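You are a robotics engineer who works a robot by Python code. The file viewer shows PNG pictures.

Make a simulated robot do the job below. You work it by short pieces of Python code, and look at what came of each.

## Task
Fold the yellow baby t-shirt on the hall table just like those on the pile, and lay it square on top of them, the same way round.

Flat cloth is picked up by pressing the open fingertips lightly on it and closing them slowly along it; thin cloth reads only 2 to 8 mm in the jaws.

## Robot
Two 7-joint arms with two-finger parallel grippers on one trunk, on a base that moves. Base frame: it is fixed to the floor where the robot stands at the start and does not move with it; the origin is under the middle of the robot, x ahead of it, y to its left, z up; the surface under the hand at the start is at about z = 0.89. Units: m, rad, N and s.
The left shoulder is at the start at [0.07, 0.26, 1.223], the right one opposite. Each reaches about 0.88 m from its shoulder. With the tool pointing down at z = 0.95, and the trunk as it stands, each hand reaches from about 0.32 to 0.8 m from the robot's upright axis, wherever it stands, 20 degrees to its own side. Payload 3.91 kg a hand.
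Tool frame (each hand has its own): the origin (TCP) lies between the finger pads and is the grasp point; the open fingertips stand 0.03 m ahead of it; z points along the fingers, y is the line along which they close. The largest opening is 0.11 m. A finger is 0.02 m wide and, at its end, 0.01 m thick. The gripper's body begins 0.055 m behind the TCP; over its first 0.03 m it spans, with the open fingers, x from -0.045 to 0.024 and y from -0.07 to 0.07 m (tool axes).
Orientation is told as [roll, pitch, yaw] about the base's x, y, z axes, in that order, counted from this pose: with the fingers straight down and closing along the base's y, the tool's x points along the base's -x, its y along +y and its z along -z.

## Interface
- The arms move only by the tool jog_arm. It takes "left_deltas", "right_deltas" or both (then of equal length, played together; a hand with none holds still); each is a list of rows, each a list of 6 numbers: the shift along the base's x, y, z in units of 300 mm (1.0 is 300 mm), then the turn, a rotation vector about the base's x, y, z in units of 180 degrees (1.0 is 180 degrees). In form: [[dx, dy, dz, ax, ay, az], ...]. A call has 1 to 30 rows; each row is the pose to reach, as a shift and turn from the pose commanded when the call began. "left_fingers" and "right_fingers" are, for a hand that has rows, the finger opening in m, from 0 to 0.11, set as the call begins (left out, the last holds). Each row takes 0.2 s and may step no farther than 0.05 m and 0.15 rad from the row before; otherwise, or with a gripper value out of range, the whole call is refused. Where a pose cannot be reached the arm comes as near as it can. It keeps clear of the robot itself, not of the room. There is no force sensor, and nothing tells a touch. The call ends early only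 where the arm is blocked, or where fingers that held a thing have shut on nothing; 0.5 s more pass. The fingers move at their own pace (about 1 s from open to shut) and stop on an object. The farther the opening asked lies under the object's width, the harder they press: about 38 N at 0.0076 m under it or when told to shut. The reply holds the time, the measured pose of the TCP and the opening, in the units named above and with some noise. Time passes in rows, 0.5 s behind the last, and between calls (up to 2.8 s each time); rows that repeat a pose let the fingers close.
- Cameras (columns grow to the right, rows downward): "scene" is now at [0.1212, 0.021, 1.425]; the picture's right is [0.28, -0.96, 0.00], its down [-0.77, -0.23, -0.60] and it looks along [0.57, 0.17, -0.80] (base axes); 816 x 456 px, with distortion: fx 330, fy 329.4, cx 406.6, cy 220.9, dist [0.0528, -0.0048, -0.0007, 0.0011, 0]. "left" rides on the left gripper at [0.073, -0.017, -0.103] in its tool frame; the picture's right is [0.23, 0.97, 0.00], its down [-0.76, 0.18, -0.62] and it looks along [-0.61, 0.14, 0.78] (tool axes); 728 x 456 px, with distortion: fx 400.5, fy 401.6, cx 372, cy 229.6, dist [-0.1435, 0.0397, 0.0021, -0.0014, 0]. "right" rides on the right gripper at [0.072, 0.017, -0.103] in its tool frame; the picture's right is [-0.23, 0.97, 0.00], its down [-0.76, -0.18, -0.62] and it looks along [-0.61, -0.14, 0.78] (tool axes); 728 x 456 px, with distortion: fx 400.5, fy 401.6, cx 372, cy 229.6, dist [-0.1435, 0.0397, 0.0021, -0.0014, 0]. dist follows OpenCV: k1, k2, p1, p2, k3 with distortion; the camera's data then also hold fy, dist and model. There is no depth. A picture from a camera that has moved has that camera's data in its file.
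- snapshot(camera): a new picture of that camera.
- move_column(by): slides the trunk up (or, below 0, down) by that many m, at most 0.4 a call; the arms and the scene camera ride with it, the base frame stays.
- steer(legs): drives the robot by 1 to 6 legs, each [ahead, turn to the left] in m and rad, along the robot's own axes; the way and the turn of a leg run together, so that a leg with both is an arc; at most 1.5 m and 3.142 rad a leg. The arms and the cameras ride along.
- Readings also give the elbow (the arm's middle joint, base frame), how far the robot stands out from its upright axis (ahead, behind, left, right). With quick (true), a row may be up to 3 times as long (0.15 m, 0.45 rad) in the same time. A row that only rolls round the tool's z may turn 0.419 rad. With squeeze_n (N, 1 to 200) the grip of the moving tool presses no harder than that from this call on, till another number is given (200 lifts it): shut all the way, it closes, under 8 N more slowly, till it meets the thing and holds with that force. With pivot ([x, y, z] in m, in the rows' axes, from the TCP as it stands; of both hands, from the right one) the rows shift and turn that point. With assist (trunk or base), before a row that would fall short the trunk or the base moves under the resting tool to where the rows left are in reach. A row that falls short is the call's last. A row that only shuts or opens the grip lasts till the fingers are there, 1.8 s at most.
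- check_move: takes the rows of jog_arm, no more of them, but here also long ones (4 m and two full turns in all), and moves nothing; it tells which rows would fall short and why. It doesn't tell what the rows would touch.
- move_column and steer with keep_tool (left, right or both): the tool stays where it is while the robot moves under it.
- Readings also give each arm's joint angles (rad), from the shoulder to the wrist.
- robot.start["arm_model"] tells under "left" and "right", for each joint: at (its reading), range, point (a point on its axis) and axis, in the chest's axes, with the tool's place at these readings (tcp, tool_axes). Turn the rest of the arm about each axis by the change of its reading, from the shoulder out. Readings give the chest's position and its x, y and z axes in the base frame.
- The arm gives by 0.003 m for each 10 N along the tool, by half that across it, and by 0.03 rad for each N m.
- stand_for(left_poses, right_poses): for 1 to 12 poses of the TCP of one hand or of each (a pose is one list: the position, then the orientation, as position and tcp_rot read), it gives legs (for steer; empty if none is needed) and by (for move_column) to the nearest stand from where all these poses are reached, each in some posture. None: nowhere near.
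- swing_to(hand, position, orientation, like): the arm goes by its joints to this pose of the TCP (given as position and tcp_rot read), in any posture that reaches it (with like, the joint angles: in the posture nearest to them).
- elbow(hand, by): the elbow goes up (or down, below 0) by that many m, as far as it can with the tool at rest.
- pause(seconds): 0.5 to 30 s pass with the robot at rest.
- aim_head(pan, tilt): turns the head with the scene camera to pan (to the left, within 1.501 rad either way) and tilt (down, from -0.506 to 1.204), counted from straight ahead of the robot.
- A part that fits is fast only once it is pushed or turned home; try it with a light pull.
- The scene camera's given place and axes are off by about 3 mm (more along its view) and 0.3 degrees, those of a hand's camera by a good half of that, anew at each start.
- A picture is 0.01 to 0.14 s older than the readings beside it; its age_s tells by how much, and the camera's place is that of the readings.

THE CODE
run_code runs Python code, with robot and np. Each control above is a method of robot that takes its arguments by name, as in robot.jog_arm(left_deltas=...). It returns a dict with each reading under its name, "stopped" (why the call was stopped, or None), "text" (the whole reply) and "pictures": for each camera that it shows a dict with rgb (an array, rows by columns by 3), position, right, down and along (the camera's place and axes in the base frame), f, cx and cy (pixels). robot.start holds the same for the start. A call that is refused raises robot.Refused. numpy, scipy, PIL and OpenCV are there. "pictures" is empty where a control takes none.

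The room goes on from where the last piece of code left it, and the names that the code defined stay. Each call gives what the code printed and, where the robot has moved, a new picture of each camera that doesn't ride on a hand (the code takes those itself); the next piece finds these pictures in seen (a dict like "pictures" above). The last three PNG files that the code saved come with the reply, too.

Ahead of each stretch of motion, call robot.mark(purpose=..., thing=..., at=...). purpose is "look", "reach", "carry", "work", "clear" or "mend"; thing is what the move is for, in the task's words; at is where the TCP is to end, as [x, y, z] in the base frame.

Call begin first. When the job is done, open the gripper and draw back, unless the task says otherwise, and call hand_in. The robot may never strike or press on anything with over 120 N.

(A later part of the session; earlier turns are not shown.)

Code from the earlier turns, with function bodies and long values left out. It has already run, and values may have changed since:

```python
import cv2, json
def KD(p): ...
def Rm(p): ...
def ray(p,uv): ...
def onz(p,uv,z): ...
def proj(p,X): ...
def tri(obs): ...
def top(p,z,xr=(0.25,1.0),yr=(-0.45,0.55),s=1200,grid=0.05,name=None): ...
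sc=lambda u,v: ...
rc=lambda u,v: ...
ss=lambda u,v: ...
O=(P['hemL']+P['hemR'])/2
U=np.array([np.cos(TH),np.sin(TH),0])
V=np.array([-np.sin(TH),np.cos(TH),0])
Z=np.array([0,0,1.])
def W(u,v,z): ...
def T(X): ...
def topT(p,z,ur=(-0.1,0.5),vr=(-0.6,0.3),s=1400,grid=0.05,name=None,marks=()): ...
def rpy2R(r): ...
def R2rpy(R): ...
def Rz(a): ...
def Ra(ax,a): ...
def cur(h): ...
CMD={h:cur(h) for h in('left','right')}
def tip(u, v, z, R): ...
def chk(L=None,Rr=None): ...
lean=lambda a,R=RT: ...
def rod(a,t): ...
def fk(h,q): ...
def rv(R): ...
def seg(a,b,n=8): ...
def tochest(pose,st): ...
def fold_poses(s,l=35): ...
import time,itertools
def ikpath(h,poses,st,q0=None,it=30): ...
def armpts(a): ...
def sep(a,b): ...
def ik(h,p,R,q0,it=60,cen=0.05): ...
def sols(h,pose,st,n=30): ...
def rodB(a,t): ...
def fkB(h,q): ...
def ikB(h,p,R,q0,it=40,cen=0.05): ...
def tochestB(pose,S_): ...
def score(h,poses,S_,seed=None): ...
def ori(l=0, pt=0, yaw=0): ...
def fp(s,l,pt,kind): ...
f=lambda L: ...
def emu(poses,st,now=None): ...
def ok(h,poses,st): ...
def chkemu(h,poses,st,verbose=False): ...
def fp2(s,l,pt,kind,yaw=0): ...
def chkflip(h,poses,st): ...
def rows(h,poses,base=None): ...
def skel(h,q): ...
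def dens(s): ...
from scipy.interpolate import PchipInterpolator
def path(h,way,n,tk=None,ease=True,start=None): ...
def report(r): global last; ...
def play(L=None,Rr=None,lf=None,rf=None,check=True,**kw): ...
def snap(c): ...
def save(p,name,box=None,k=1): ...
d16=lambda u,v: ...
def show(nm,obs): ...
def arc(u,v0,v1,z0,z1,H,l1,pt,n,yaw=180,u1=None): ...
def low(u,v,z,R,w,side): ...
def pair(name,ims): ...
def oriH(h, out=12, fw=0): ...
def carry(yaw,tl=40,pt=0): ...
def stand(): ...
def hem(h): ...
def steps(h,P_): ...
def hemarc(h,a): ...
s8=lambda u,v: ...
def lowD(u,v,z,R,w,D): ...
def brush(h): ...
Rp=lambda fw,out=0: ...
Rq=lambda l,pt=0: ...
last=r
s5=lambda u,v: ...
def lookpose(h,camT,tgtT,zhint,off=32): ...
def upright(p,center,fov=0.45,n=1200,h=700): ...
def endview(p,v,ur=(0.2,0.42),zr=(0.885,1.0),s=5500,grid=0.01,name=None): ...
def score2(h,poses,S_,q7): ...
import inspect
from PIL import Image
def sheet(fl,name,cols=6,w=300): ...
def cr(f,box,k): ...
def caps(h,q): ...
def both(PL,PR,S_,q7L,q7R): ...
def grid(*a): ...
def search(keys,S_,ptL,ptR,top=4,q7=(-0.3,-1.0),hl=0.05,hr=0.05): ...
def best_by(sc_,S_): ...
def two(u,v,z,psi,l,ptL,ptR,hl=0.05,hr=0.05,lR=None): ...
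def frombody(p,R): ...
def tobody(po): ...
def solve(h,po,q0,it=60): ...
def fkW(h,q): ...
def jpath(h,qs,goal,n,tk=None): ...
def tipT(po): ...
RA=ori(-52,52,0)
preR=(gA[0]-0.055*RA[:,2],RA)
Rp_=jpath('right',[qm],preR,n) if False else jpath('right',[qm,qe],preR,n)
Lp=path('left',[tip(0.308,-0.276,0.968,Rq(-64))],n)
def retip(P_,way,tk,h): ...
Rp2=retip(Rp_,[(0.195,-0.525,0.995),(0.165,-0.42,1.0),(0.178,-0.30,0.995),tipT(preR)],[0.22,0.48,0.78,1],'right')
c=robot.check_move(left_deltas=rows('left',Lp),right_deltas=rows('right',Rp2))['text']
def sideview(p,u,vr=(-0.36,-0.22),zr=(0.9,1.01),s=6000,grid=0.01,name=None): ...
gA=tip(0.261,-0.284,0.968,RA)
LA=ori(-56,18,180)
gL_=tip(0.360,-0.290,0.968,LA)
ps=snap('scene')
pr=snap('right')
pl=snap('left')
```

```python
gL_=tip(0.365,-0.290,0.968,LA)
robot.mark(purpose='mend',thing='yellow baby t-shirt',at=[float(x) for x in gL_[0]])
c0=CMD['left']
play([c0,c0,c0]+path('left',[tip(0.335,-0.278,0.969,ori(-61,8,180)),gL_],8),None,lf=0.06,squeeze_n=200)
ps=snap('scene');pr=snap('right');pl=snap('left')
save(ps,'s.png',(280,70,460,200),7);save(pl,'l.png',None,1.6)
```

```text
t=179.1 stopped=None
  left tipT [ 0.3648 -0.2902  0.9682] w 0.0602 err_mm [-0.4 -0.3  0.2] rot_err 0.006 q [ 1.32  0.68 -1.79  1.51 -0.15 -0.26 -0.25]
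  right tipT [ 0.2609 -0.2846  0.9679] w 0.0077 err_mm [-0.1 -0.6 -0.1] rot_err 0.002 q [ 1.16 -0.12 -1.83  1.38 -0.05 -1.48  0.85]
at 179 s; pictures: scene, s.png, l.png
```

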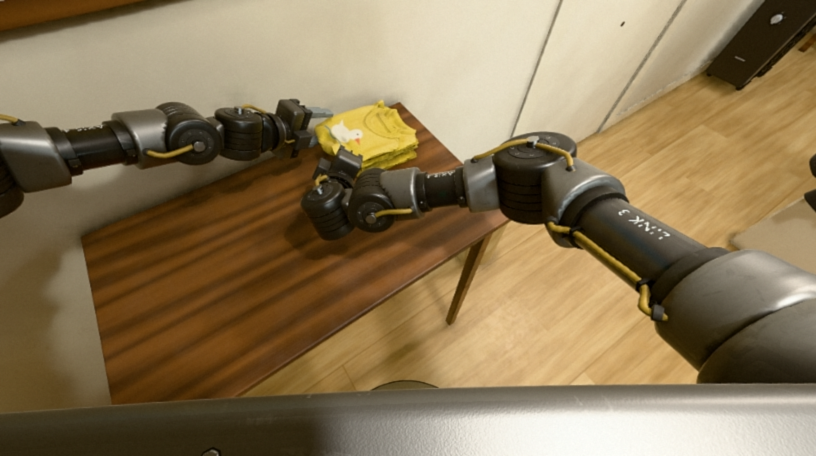

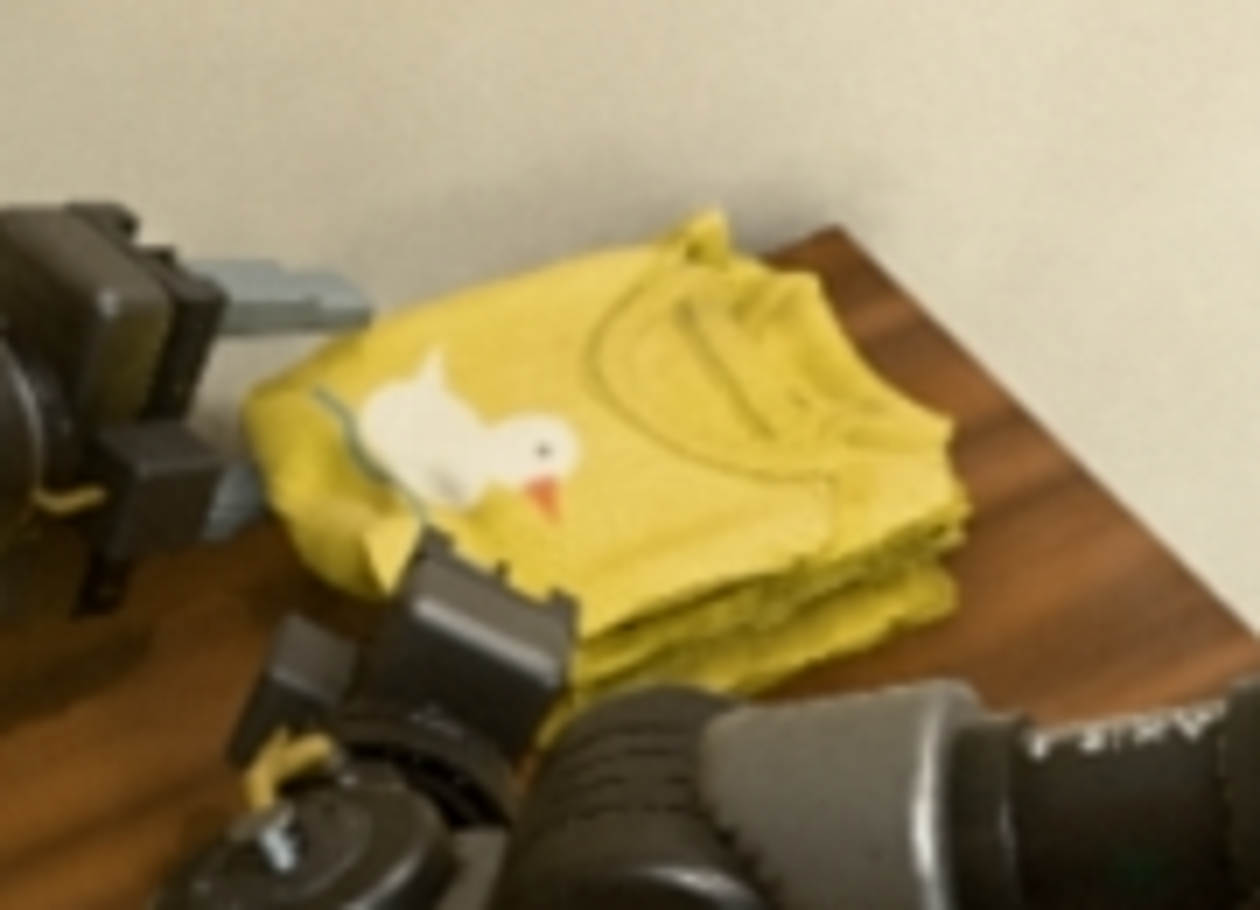

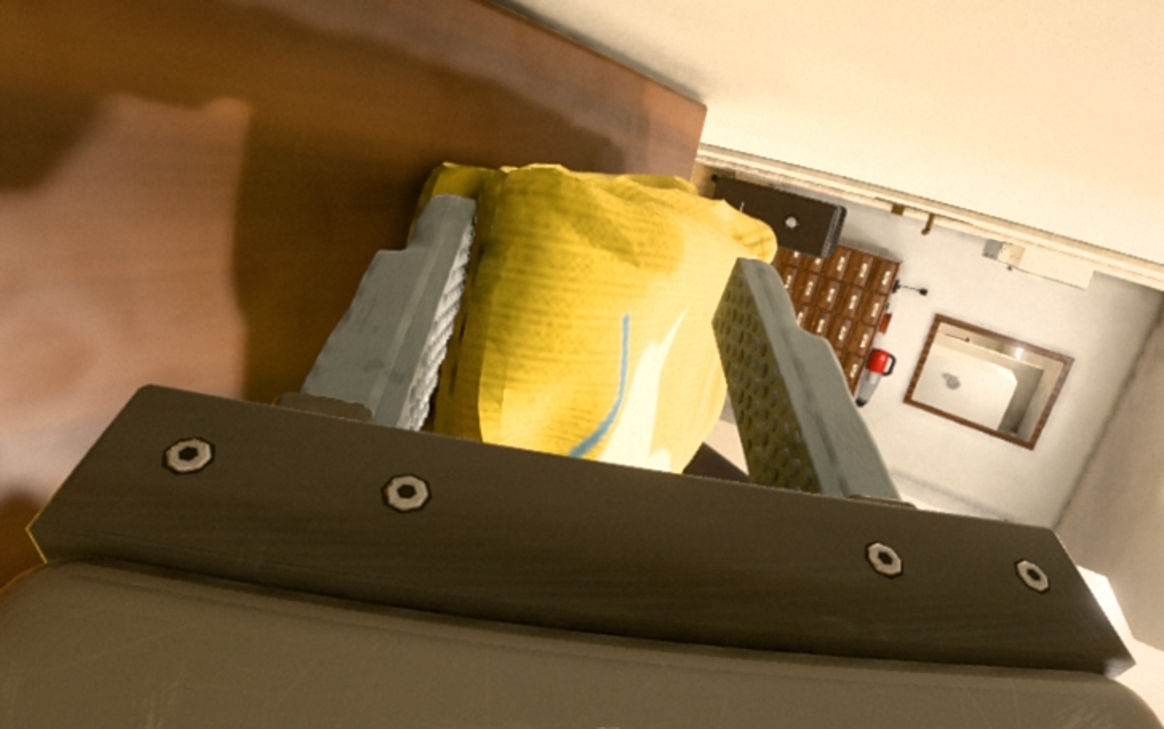

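```python
def rayT(p,uv,u=None,v=None,z=None):
    d=ray(p,*uv) if len(inspect.signature(ray).parameters)==3 else ray(p,uv)
    d=np.array(d).reshape(-1)[-3:];c=T(np.array(p['position']));dT=np.c_[U,V,Z].T@d
    k,val=(0,u) if u is not None else (1,v) if v is not None else (2,z)
    return (c+dT*(val-c[k])/dT[k]).round(4)
for u_ in(0.375,0.385,0.395): print('scene',rayT(ps,(315,127.9),u=u_))
for uv_ in[(319,108),(300,150),(298,220),(340,104)]:
    print(uv_,[rayT(pl,uv_,z=z_) for z_ in(0.945,0.955,0.965)])
```

```text
scene [ 0.375  -0.268   0.9705]
scene [ 0.385  -0.2706  0.9618]
scene [ 0.395  -0.2733  0.9531]
(319, 108) [array([ 0.3819, -0.2819,  0.945 ]), array([ 0.3832, -0.2684,  0.955 ]), array([ 0.3844, -0.255 ,  0.965 ])]
(300, 150) [array([ 0.366 , -0.2749,  0.945 ]), array([ 0.3689, -0.2622,  0.955 ]), array([ 0.3719, -0.2495,  0.965 ])]
(298, 220) [array([ 0.337 , -0.2809,  0.945 ]), array([ 0.3431, -0.2676,  0.955 ]), array([ 0.3491, -0.2542,  0.965 ])]
(340, 104) [array([ 0.3844, -0.2952,  0.945 ]), array([ 0.3853, -0.2803,  0.955 ]), array([ 0.3863, -0.2654,  0.965 ])]
at 179 s; pictures: none, as the robot has not moved
```

```python
gL_=tip(0.365,-0.299,0.964,LA)
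play(path('left',[gL_],2),None)
play([gL_],None,lf=0.0,squeeze_n=12)
def twoP(keys,n,tk=None,**k):
    PP=[two(*x,**k) for x in keys]
    if tk is None:
        ds=[]
        for j,h in enumerate(('left','right')):
            rw=np.vstack([np.zeros(6),rows(h,[p[j] for p in PP])]);d=np.diff(rw,axis=0)
            ds.append(np.maximum(np.linalg.norm(d[:,:3],axis=1)*6,np.linalg.norm(d[:,3:],axis=1)*np.pi/0.15)+1e-4)
        d=np.maximum(*ds);tk=np.cumsum(d)/d.sum()
    return path('left',[p[0] for p in PP],n,tk),path('right',[p[1] for p in PP],n,tk)
def dry(Lp,Rp_): 
    t=robot.check_move(left_deltas=rows('left',Lp),right_deltas=rows('right',Rp_))['text'];print(steps('left',Lp),steps('right',Rp_),t);return 'short' not in t
HH=dict(hl=0.053,hr=0.053)
K1=[(0.31,-0.305,1.03,-2,-40,18,52),(0.295,-0.33,1.10,4,-20,17,51),(0.24,-0.32,1.16,18,-5,16,50),(0.15,-0.27,1.16,36,0,15,49)]
Lp,Rp_=twoP(K1,20,**HH);dry(Lp,Rp_)
pl=snap('left');save(pl,'l.png',None,1.4)
```

```text
t=179.9 stopped=None
  left tipT [ 0.3644 -0.2993  0.9639] w 0.0602 err_mm [-0.7 -0.4 -0.1] rot_err 0.004 q [ 1.31  0.65 -1.79  1.48 -0.15 -0.26 -0.26]
  right tipT [ 0.2609 -0.2846  0.9679] w 0.0077 err_mm [-0.1 -0.6 -0.1] rot_err 0.002 q [ 1.16 -0.12 -1.82  1.38 -0.05 -1.48  0.85]
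t=183.9 stopped=None
  left tipT [ 0.3644 -0.2993  0.9639] w 0.0083 err_mm [-0.6 -0.3 -0.1] rot_err 0.003 q [ 1.31  0.65 -1.78  1.48 -0.15 -0.25 -0.25]
  right tipT [ 0.2608 -0.2844  0.968 ] w 0.0077 err_mm [-0.2 -0.4  0. ] rot_err 0.002 q [ 1.16 -0.12 -1.83  1.38 -0.05 -1.48  0.85]
(np.float64(0.028), np.float64(0.112)) (np.float64(0.027), np.float64(0.112)) every row is in reach
at 184 s; pictures: scene, l.png
```

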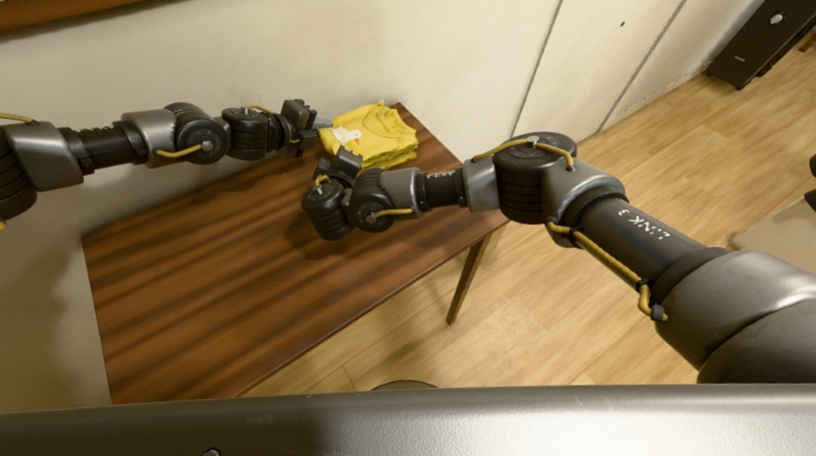

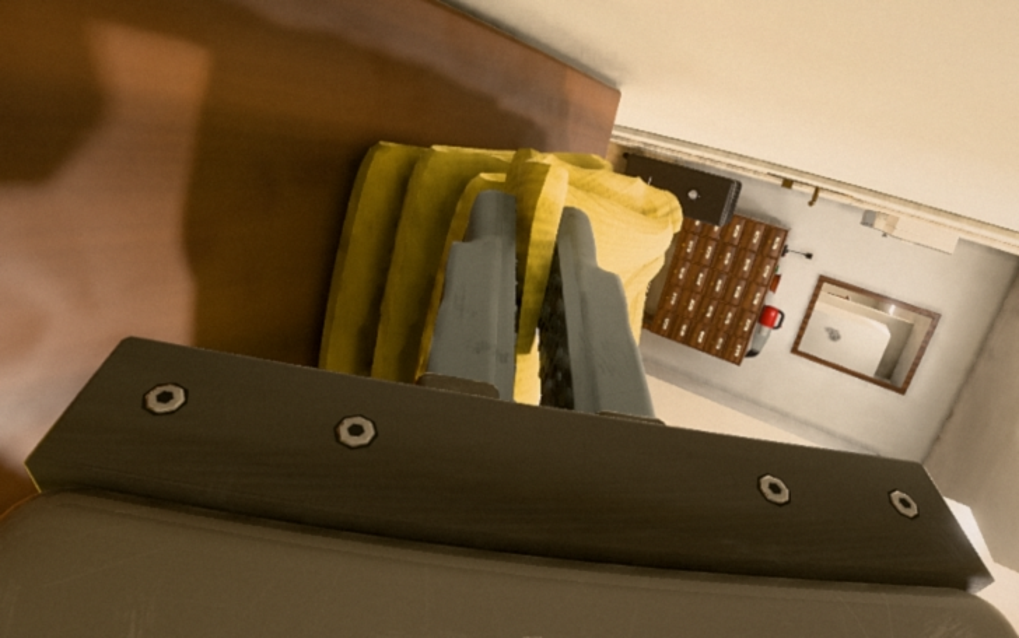

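```python
robot.mark(purpose='mend',thing='yellow baby t-shirt',at=[float(x) for x in Lp[-1][0]])
play(Lp,Rp_,check=False)
ps=snap('scene');pr=snap('right');pl=snap('left')
c_=proj(ps,W(0.15,-0.27,1.09)[None])[0].astype(int);print(c_)
save(ps,'s.png',(c_[0]-80,max(0,c_[1]-75),c_[0]+80,c_[1]+75),6);save(pr,'r.png',None,1.6);save(pl,'l.png',None,1.6)
```

```text
t=189.5 stopped=None
  left tipT [ 0.1921 -0.2394  1.1608] w 0.0070 err_mm [-0.8 -0.5  0.8] rot_err 0.005 q [ 2.23  0.   -2.17  1.58 -1.25  0.54  1.04]
  right tipT [ 0.1057 -0.3017  1.1601] w 0.0071 err_mm [-1.5 -0.4  0.1] rot_err 0.006 q [ 1.4   0.46 -1.07  2.08 -1.22 -0.24  1.87]
[358 148]
at 190 s; pictures: scene, s.png, r.png, l.png
```

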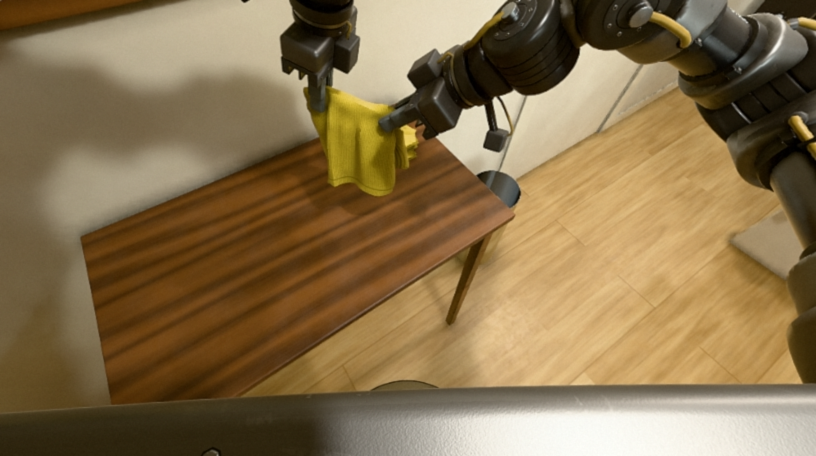

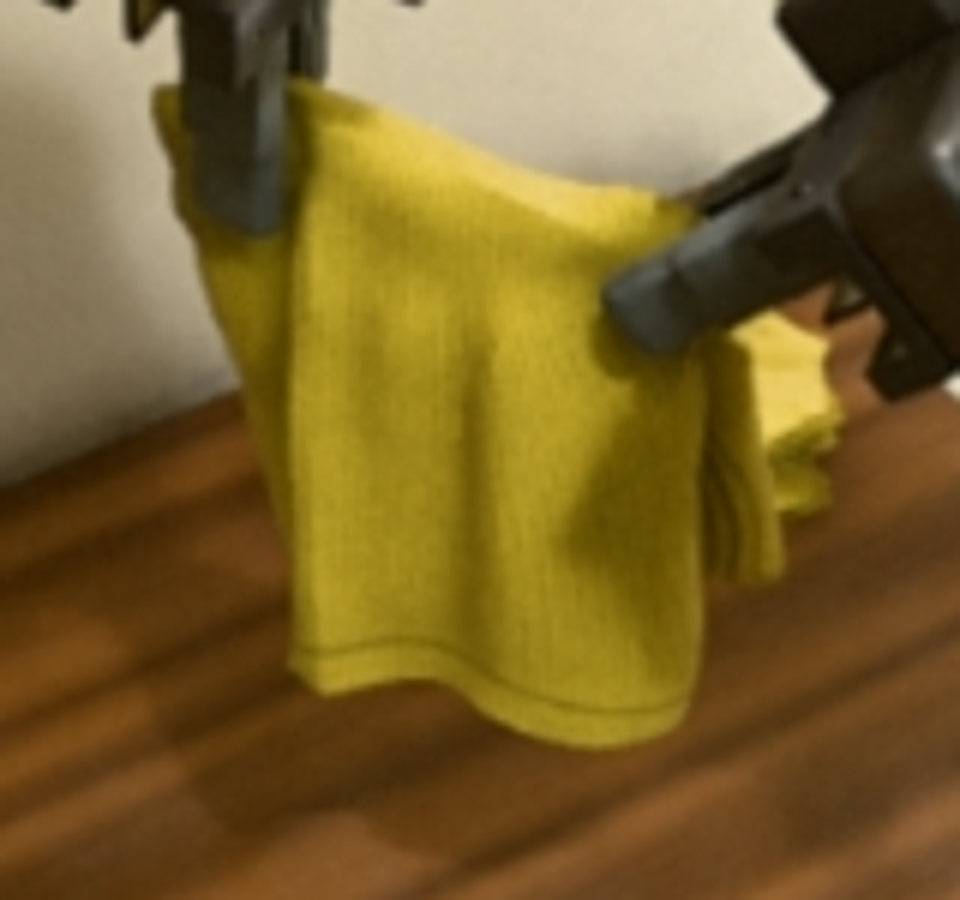

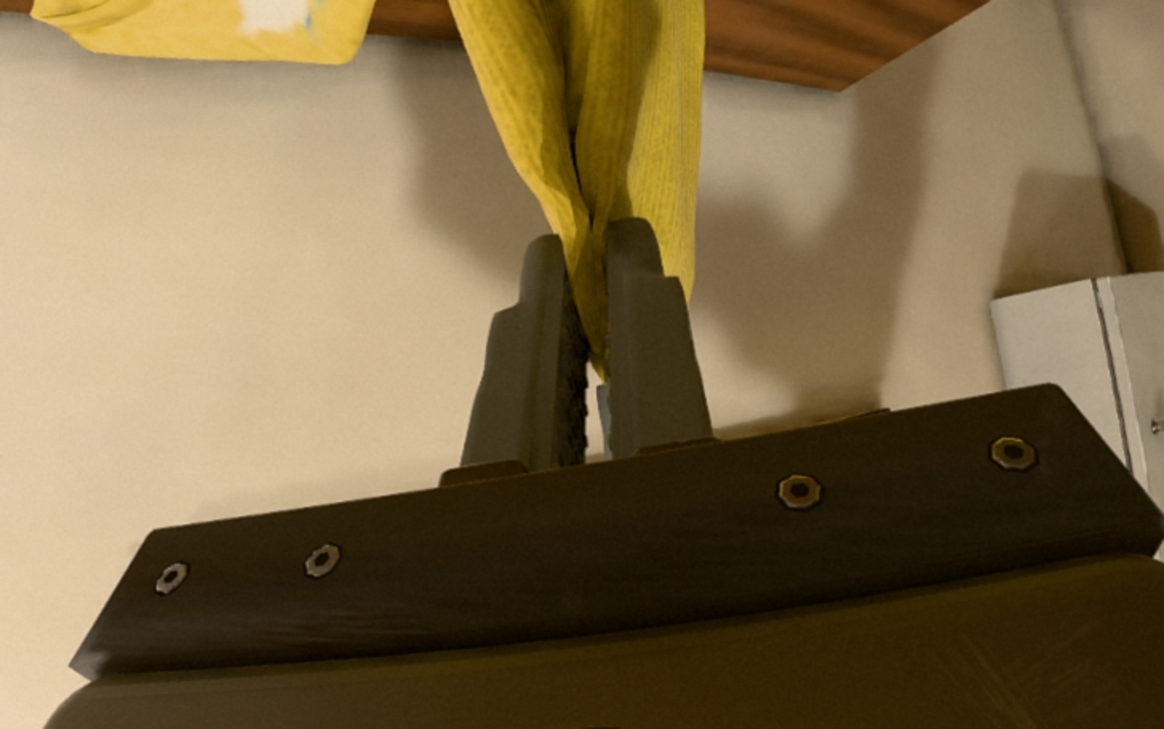

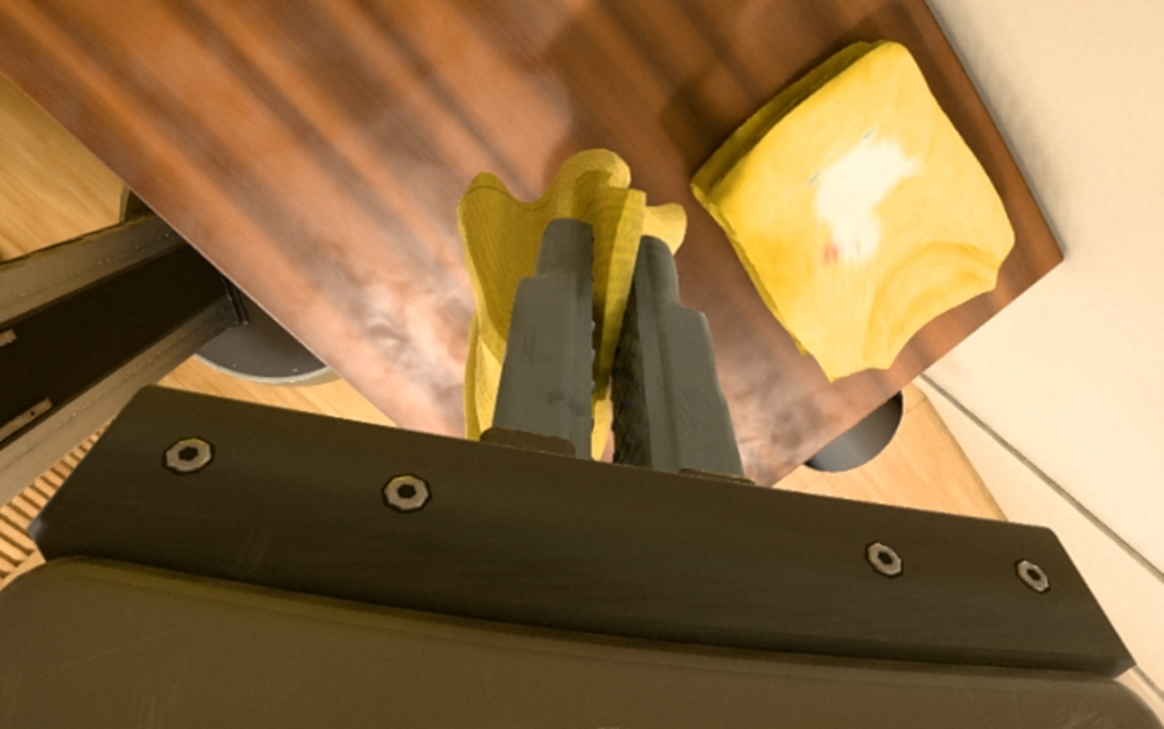

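```python
def sync(r):
    global last
    last=r
    for h in CMD: CMD[h]=cur(h)
    report(r);print('stand',np.round(stand(),3))
robot.mark(purpose='mend',thing='yellow baby t-shirt',at=[float(x) for x in W(0.10,0.07,1.19)])
r=robot.steer(legs=[[-0.11,0.52]]);sync(r)
K2=[(0.01,0.015,1.12,80,0,13,47),(-0.075,0.01,1.05,90,-3,12,46),(-0.075,0.01,0.985,90,-3,12,46),(-0.01,0.01,0.95,90,6,12,46),(0.06,0.01,0.918,90,16,12,46)]
HH=dict(hl=0.0555,hr=0.0555)
Lp,Rp_=twoP(K2,28,**HH);dry(Lp,Rp_)
ps=snap('scene');save(ps,'s.png',None,2)
```

```text
t=192.1 stopped=None
  left tipT [0.1164 0.0796 1.1603] w 0.0070 err_mm [0. 0. 0.] rot_err 0.000 q [ 2.22  0.   -2.16  1.58 -1.25  0.54  1.05]
  right tipT [ 0.0728 -0.0171  1.1599] w 0.0071 err_mm [0. 0. 0.] rot_err 0.000 q [ 1.4   0.45 -1.07  2.08 -1.22 -0.24  1.87]
stand [-0.437 -0.008 -0.051  0.078]
(np.float64(0.028), np.float64(0.055)) (np.float64(0.027), np.float64(0.055)) every row is in reach
at 192 s; pictures: scene, s.png
```

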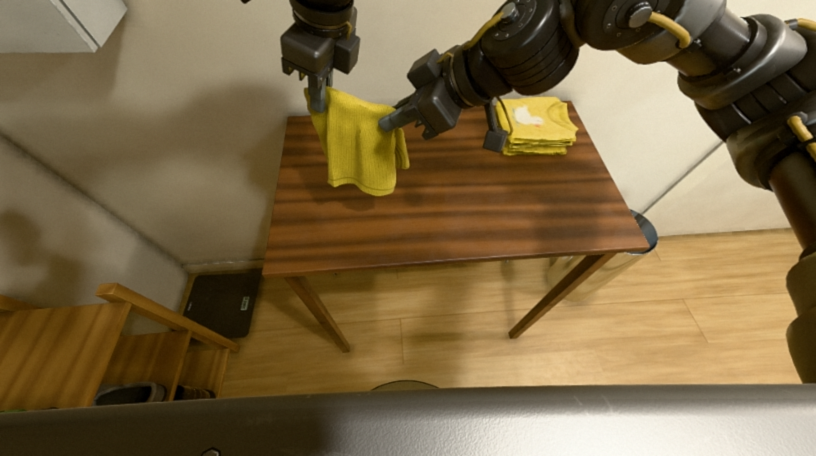

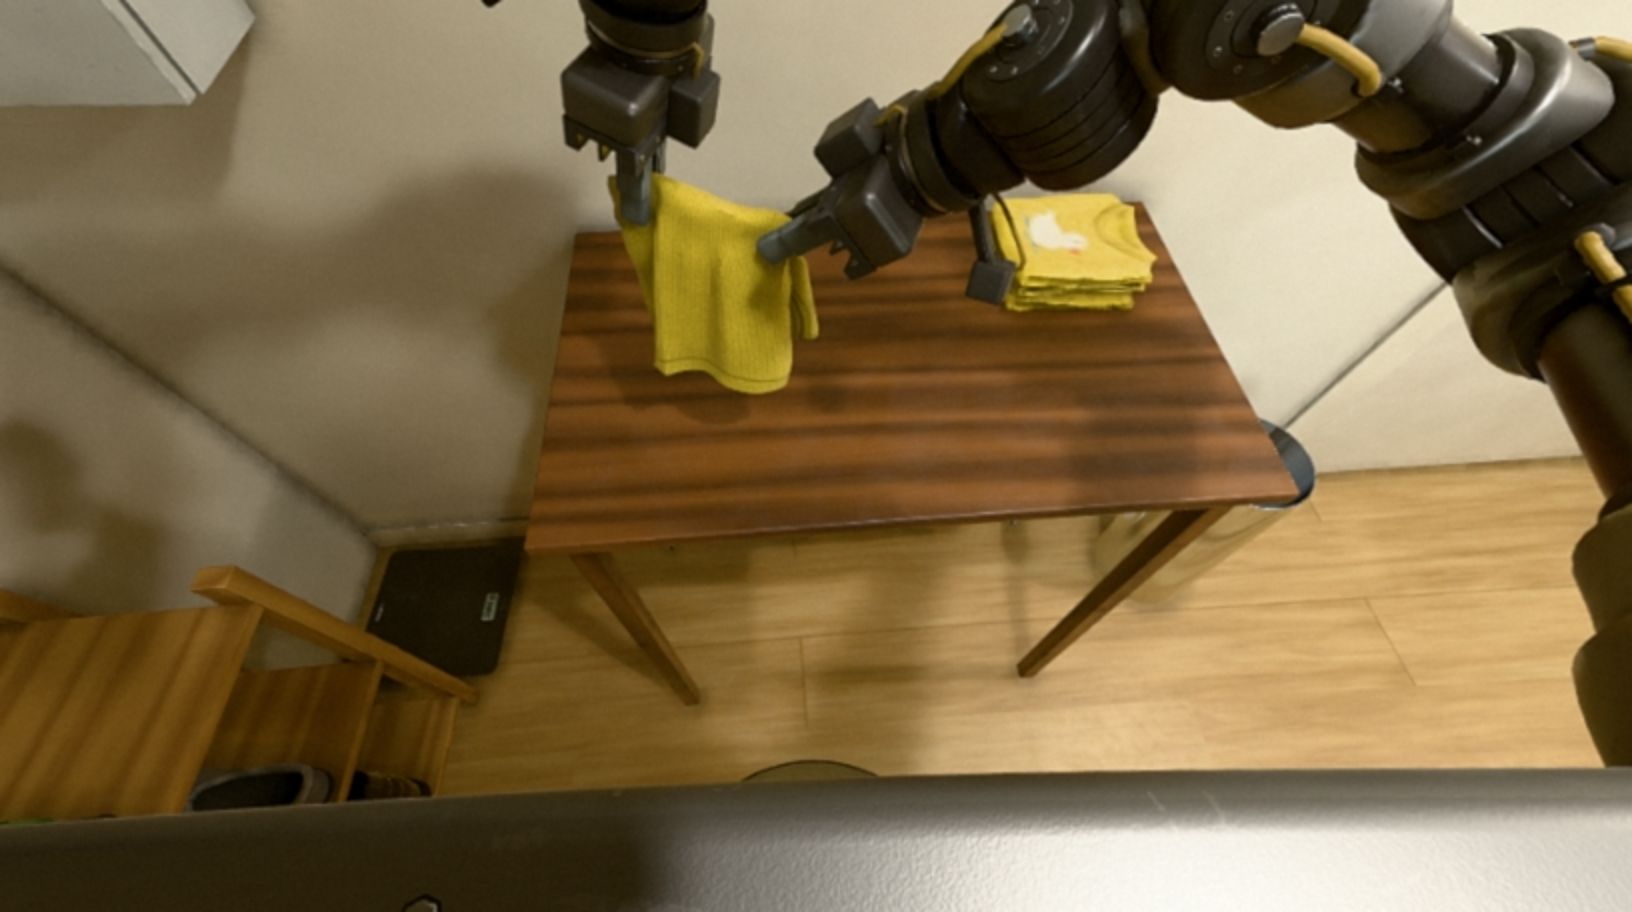

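```python
for uv_ in[(263,275.5),(648,249),(288,117),(571,102)]: print(rayT(ps,uv_,z=0.89))
robot.mark(purpose='mend',thing='yellow baby t-shirt',at=[float(x) for x in Lp[-1][0]])
Lp,Rp_=twoP(K2,24,**HH)
play(Lp,Rp_)
ps=snap('scene');pr=snap('right');pl=snap('left')
topT(ps,0.897,ur=(-0.12,0.16),vr=(-0.15,0.17),s=3400,grid=0.02,name='t.png');save(pr,'r.png',None,1.6);save(pl,'l.png',None,1.6)
```

```text
[-0.033   0.2422  0.89  ]
[-0.0368 -0.5292  0.89  ]
[0.4297 0.2432 0.89  ]
[ 0.4237 -0.5347  0.89  ]
t=197.6 stopped=None
  left tipT [0.0613 0.0643 0.9183] w 0.0070 err_mm [ 1.3 -1.2  0.3] rot_err 0.002 q [ 1.7  -0.09 -2.3   1.32 -1.14  0.55  1.38]
  right tipT [ 0.0611 -0.0462  0.9178] w 0.0071 err_mm [ 1.1 -0.6 -0.1] rot_err 0.003 q [ 1.05  0.4  -1.22  1.39 -1.17  0.22  0.92]
at 198 s; pictures: scene, t.png, r.png, l.png
```

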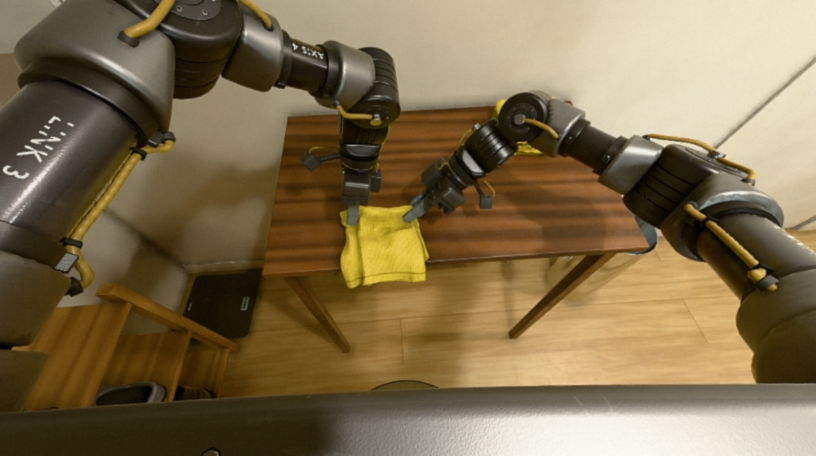

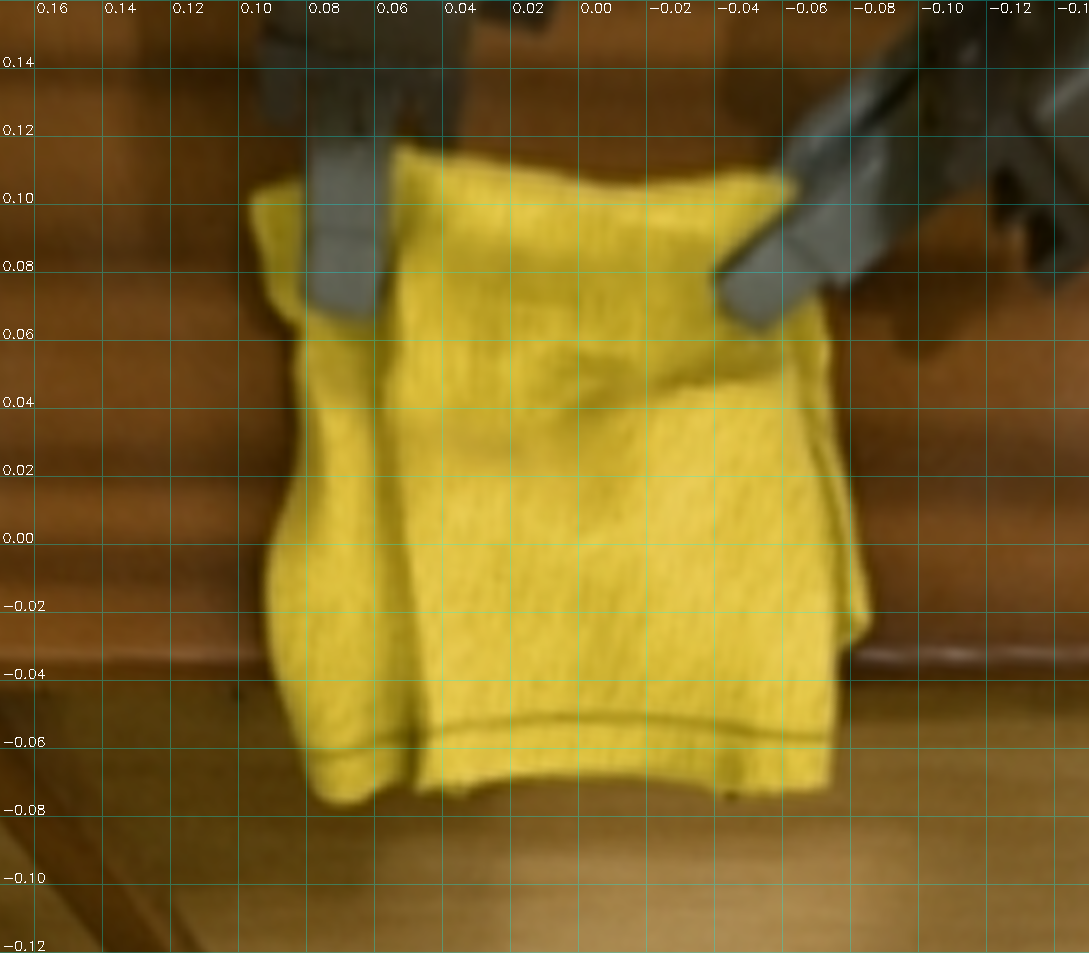

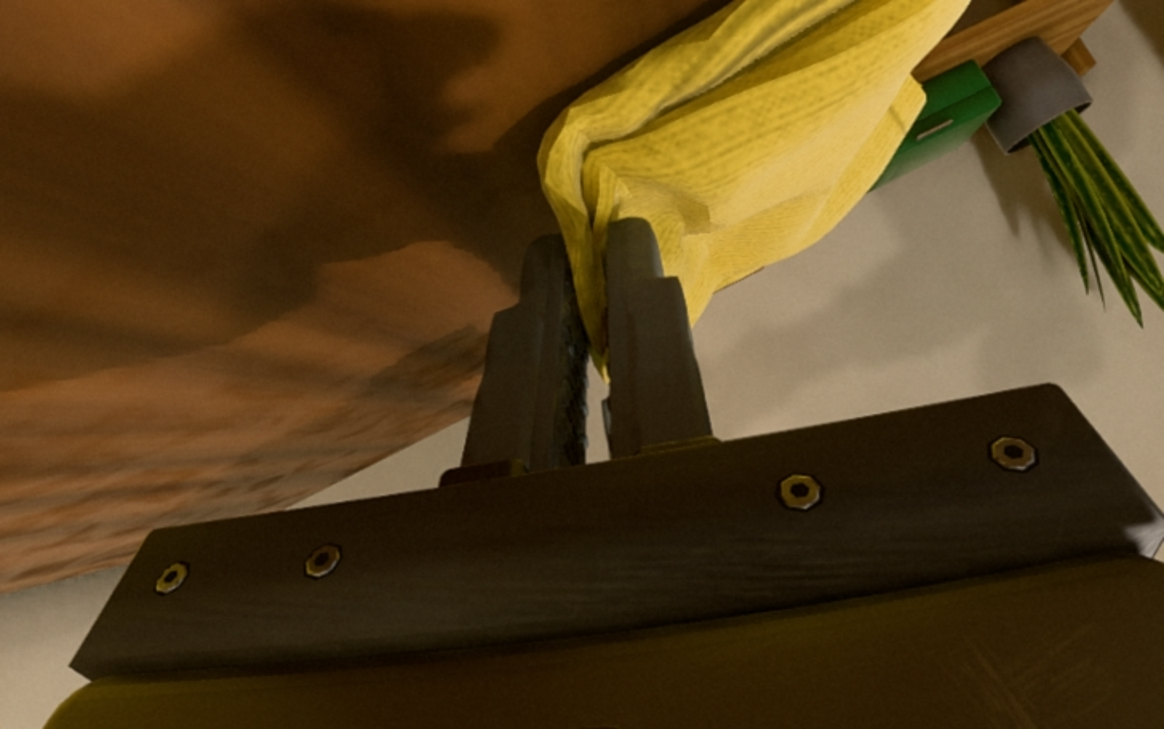

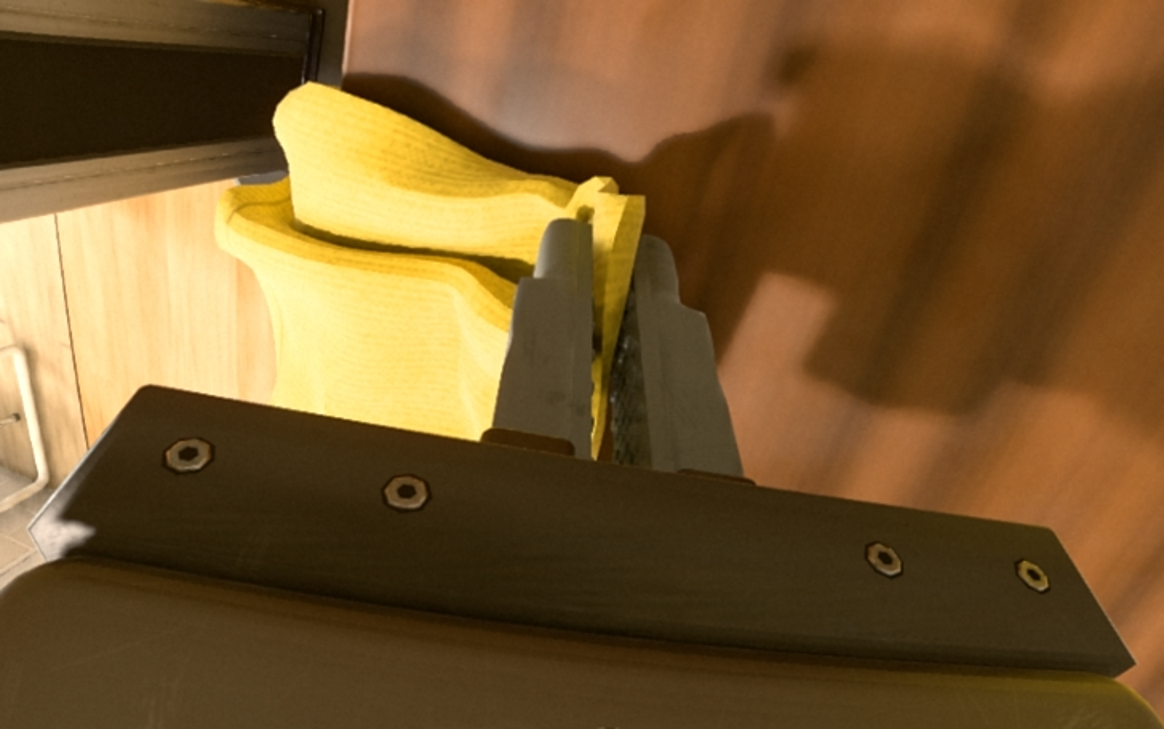

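```python
Lp,Rp_=twoP([(0.045,0.01,0.913,90,28,12,45)],6,**HH)
play(Lp,Rp_)
ps=snap('scene');pr=snap('right');pl=snap('left')
topT(ps,0.897,ur=(-0.12,0.16),vr=(-0.15,0.17),s=3400,grid=0.02,name='t.png');save(pr,'r.png',None,1.4);save(pl,'l.png',None,1.4)
```

```text
t=199.5 stopped=None
  left tipT [0.0463 0.0645 0.9124] w 0.0070 err_mm [ 1.2 -1.1 -0.6] rot_err 0.006 q [ 1.64 -0.18 -2.42  1.1  -1.19  0.84  1.18]
  right tipT [ 0.0462 -0.0463  0.9132] w 0.0071 err_mm [ 1.2 -0.8  0.2] rot_err 0.003 q [ 1.1   0.34 -1.3   1.25 -1.23  0.4   0.98]
at 200 s; pictures: scene, t.png, r.png, l.png
```

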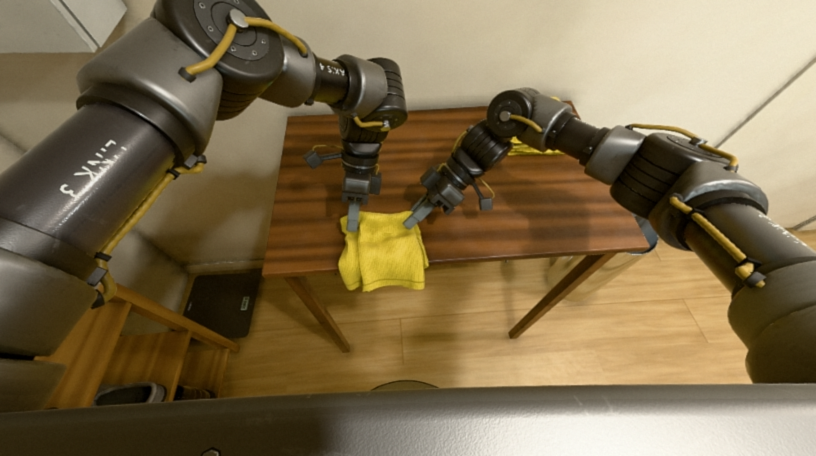

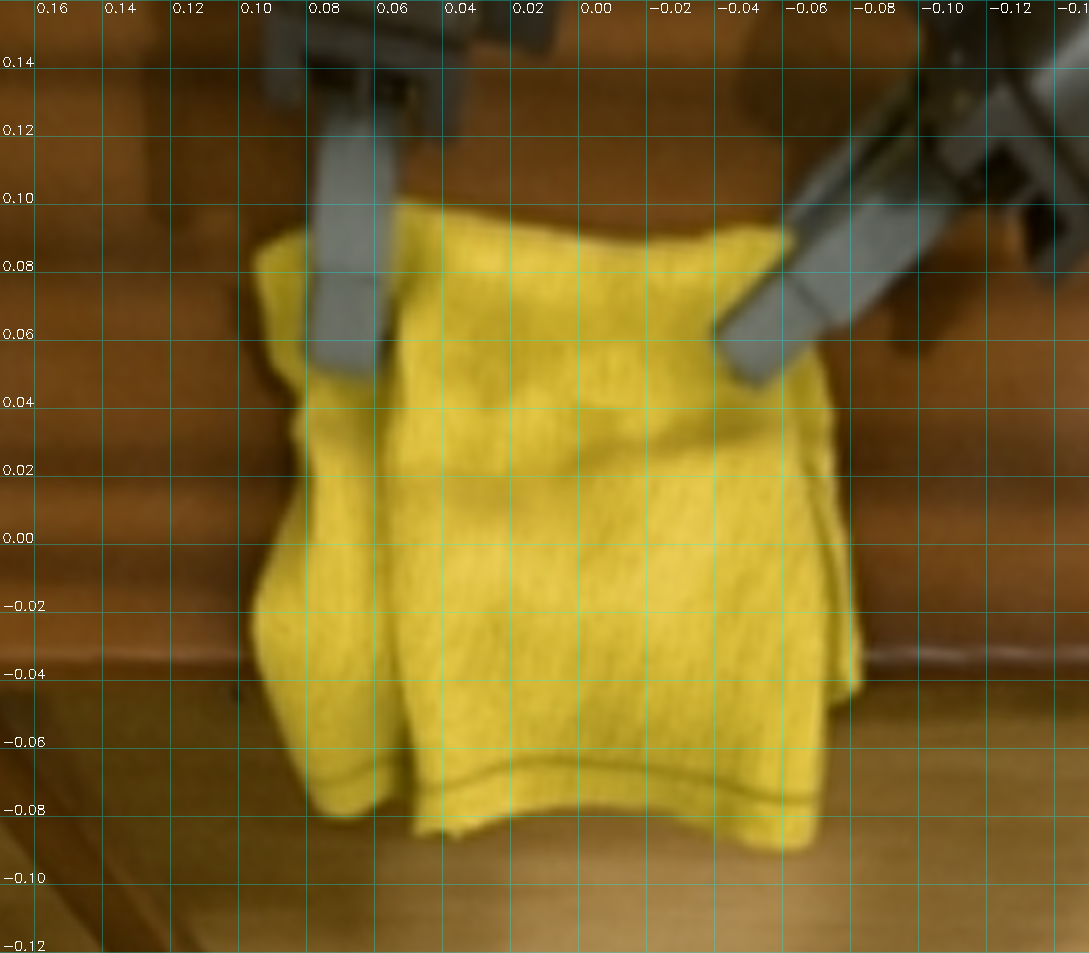

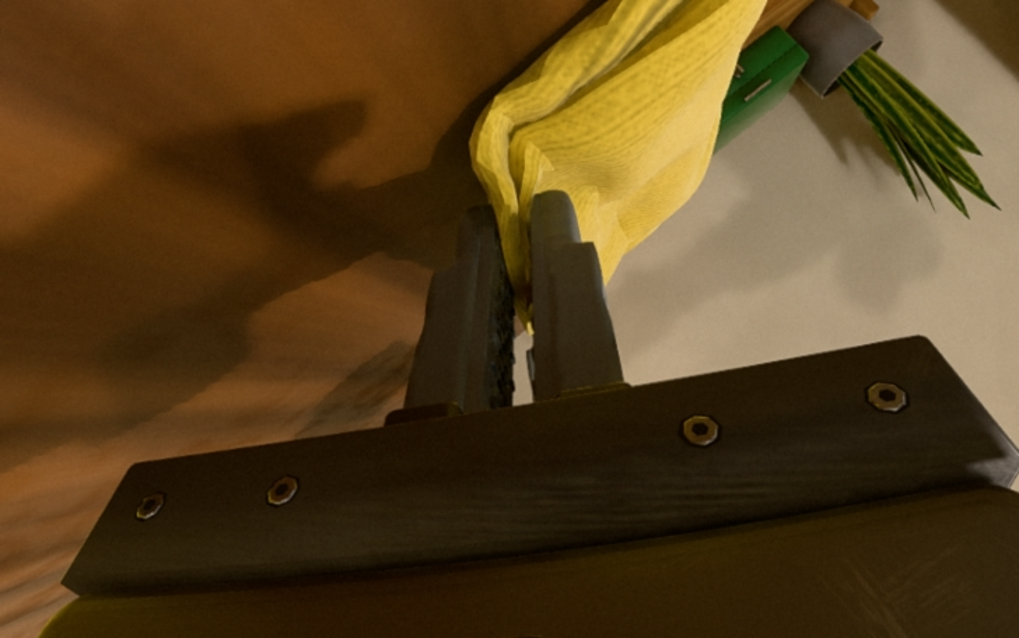

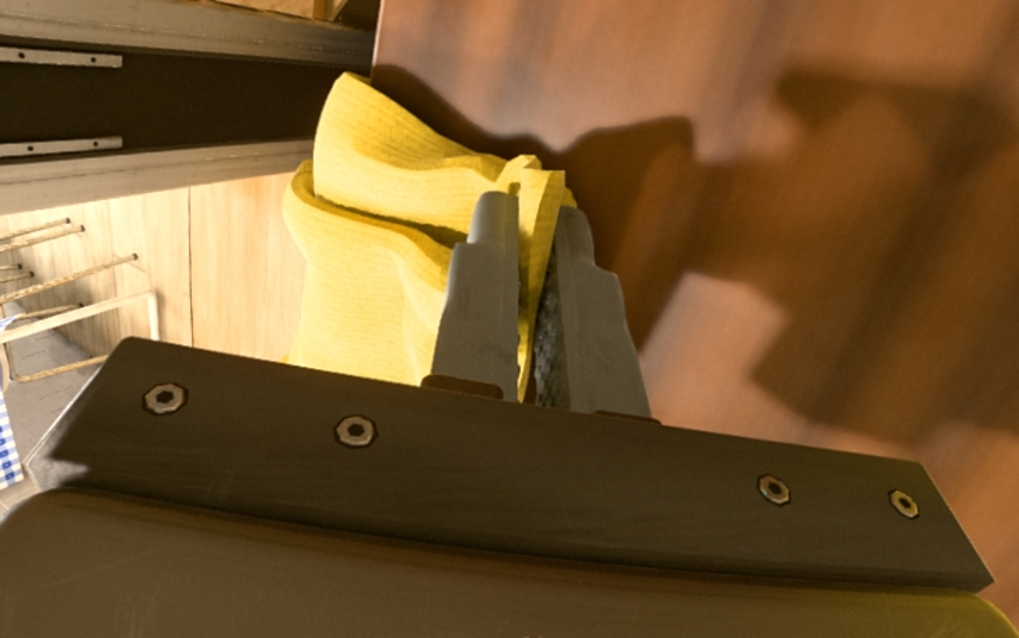

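```python
SD=grid([-0.34,-0.39,-0.437,-0.5,-0.56],[-0.008],[-0.051],[0.0,0.078,0.16])
for P_,l0,l1 in itertools.product([15,30,45],[-45,-60],[0,20]):
    print(P_,l0,l1,end='')
    search([(-0.10,0.005,0.905,90,l0),(-0.06,0.005,0.90,90,l0),(0.0,0.005,1.02,90,l0/2),(0.12,0.005,1.04,90,-5),(0.245,0.005,0.925,90,l1)],SD,-P_,P_,1,q7=(1.5,1.5),hl=0.065,hr=0.06)
```

```text
15 -45 0  0.07 [-0.39 -0.01 -0.05  0.16] L [0.1  0.22 0.07 0.53 0.51] R [0.19 0.31 0.21 0.53 0.29] cl 0.088 wall 0.12 q7 [1.4 1.5 2.1 1.5 1. ] [1.3 1.4 2.  1.5 0.9]
15 -45 20  -0.06 [-0.39 -0.01 -0.05  0.16] L [ 0.1   0.22  0.07  0.53 -0.03] R [ 0.19  0.31  0.21  0.53 -0.06] cl 0.073 wall 0.088 q7 [1.4 1.5 2.1 1.5 1.1] [1.3 1.4 2.  1.5 1.5]
15 -60 0  -0.02 [-0.44 -0.01 -0.05  0.16] L [-0.01  0.04  0.16  0.56  0.35] R [ 0.03  0.14  0.3   0.53 -0.02] cl 0.085 wall 0.12 q7 [1.5 1.7 2.  1.4 0.9] [1.6 1.7 1.9 1.3 1.3]
15 -60 20  -0.06 [-0.39 -0.01 -0.05  0.16] L [-0.04 -0.02  0.03 -0.06  0.22] R [-0.02  0.02  0.17 -0.04 -0.03] cl 0.072 wall 0.072 q7 [ 1.5  1.5 -0.6 -1.5 -1.5] [ 1.4  1.6 -0.8 -1.4 -1.4]
30 -45 0  0.02 [-0.44 -0.01 -0.05  0.08] L [0.02 0.11 0.08 0.58 0.62] R [0.11 0.08 0.21 0.58 0.36] cl 0.107 wall 0.12 q7 [1.8 2.2 1.5 1.3 0.9] [1.9 2.5 1.5 1.3 0.9]
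30 -45 20  -0.02 [-0.39 -0.01 -0.05  0.08] L [-0.02  0.03 -0.02  0.45  0.29] R [0.04 0.12 0.06 0.65 0.06] cl 0.104 wall 0.08 q7 [1.7 1.8 1.4 1.4 1.1] [1.5 1.9 1.7 1.4 1.4]
30 -60 0  -0.02 [-0.44 -0.01 -0.05  0.08] L [-0.02 -0.01  0.03  0.65  0.58] R [0.02 0.11 0.15 0.55 0.36] cl 0.104 wall 0.12 q7 [1.6 1.9 1.4 1.3 0.9] [1.7 2.  1.5 1.2 0.9]
30 -60 20  -0.04 [-0.39 -0.01 -0.05  0.08] L [-0.04 -0.02 -0.03  0.45  0.29] R [-0.02 -0.    0.02  0.44  0.06] cl 0.102 wall 0.08 q7 [1.4 1.6 1.3 1.4 1.1] [1.5 1.7 1.5 1.5 1.4]
45 -45 0  0.17 [-0.39 -0.01 -0.05  0.16] L [0.35 0.41 0.17 0.64 0.81] R [0.39 0.46 0.26 0.75 0.55] cl 0.111 wall 0.12 q7 [-0.6 -0.5  0.7  1.   0.7] [-0.6 -0.5  0.7  1.   0.8]
45 -45 20  0.04 [-0.34 -0.01 -0.05  0.16] L [0.31 0.35 0.04 0.47 0.47] R [0.34 0.39 0.13 0.57 0.46] cl 0.111 wall 0.092 q7 [-0.9 -0.8  0.7  1.   0.7] [-0.8 -0.7  0.7  1.1  0.9]
45 -60 0  0.10 [-0.44 -0.01 -0.05  0.08] L [0.2  0.27 0.1  0.44 0.55] R [0.25 0.33 0.21 0.62 0.46] cl 0.111 wall 0.12 q7 [-0.9 -0.8  0.9  1.   0.6] [-0.9 -0.8  0.9  1.1  0.8]
45 -60 20  -0.02 [-0.44 -0.01 -0.05  0.  ] L [-0.02  0.04  0.02  0.51  0.34] R [ 0.03  0.11  0.11  0.57 -0.01] cl 0.111 wall 0.092 q7 [-0.8 -0.6  1.1  1.4  1.3] [-0.8 -0.6  1.2  1.2  1.7]
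at 200 s; pictures: none, as the robot has not moved
```

```python
RL9=lambda l,P:Rz(np.pi/2)@ori(l,-P,180)
RR9=lambda l,P:Rz(np.pi/2)@ori(l,P,0)
def along(po,d): return (po[0]+d*po[1][:,2],po[1])
def shift(po,du=0,dv=0,dz=0): return (po[0]+du*U+dv*V+dz*Z,po[1])
cL,cR=CMD['left'],CMD['right']
relL=[shift(cL,0.001,0,0.002),shift(cL,0.003,0,0.004),shift(cL,0.004,0,0.005)]
relR=[shift(cR,0.001,0,0.002),shift(cR,0.003,0,0.004),shift(cR,0.004,0,0.005)]
n=22;tk=[0.2,0.45,0.75,1]
preL=tip(-0.11,0.125,0.93,RL9(-48,42));preR=tip(-0.115,-0.108,0.93,RR9(-48,42))
Lp=relL+path('left',[shift(along(cL,-0.04),0.018,0,0),tip(0.035,0.10,0.995,RL9(0,12)),tip(-0.06,0.125,0.98,RL9(-28,36)),preL],n,tk,start=relL[-1])
Rp_=relR+path('right',[shift(along(cR,-0.04),0.018,0,0),tip(0.035,-0.09,0.995,RR9(0,44)),tip(-0.06,-0.11,0.98,RR9(-28,43)),preR],n,tk,start=relR[-1])
dry(Lp,Rp_)
```

```text
(np.float64(0.032), np.float64(0.225)) (np.float64(0.028), np.float64(0.173)) left hand would fall short: row 17, 18, 19, 20, 21, 22, 23, 24, 25 (row 17: joint 4 at its end (1 is at the shoulder); short by 0.008 m and 0.035 rad; another posture of the arm reaches the last pose; with assist the robot looks for a place from which the rows are in reach)
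at 203 s; pictures: scene
```

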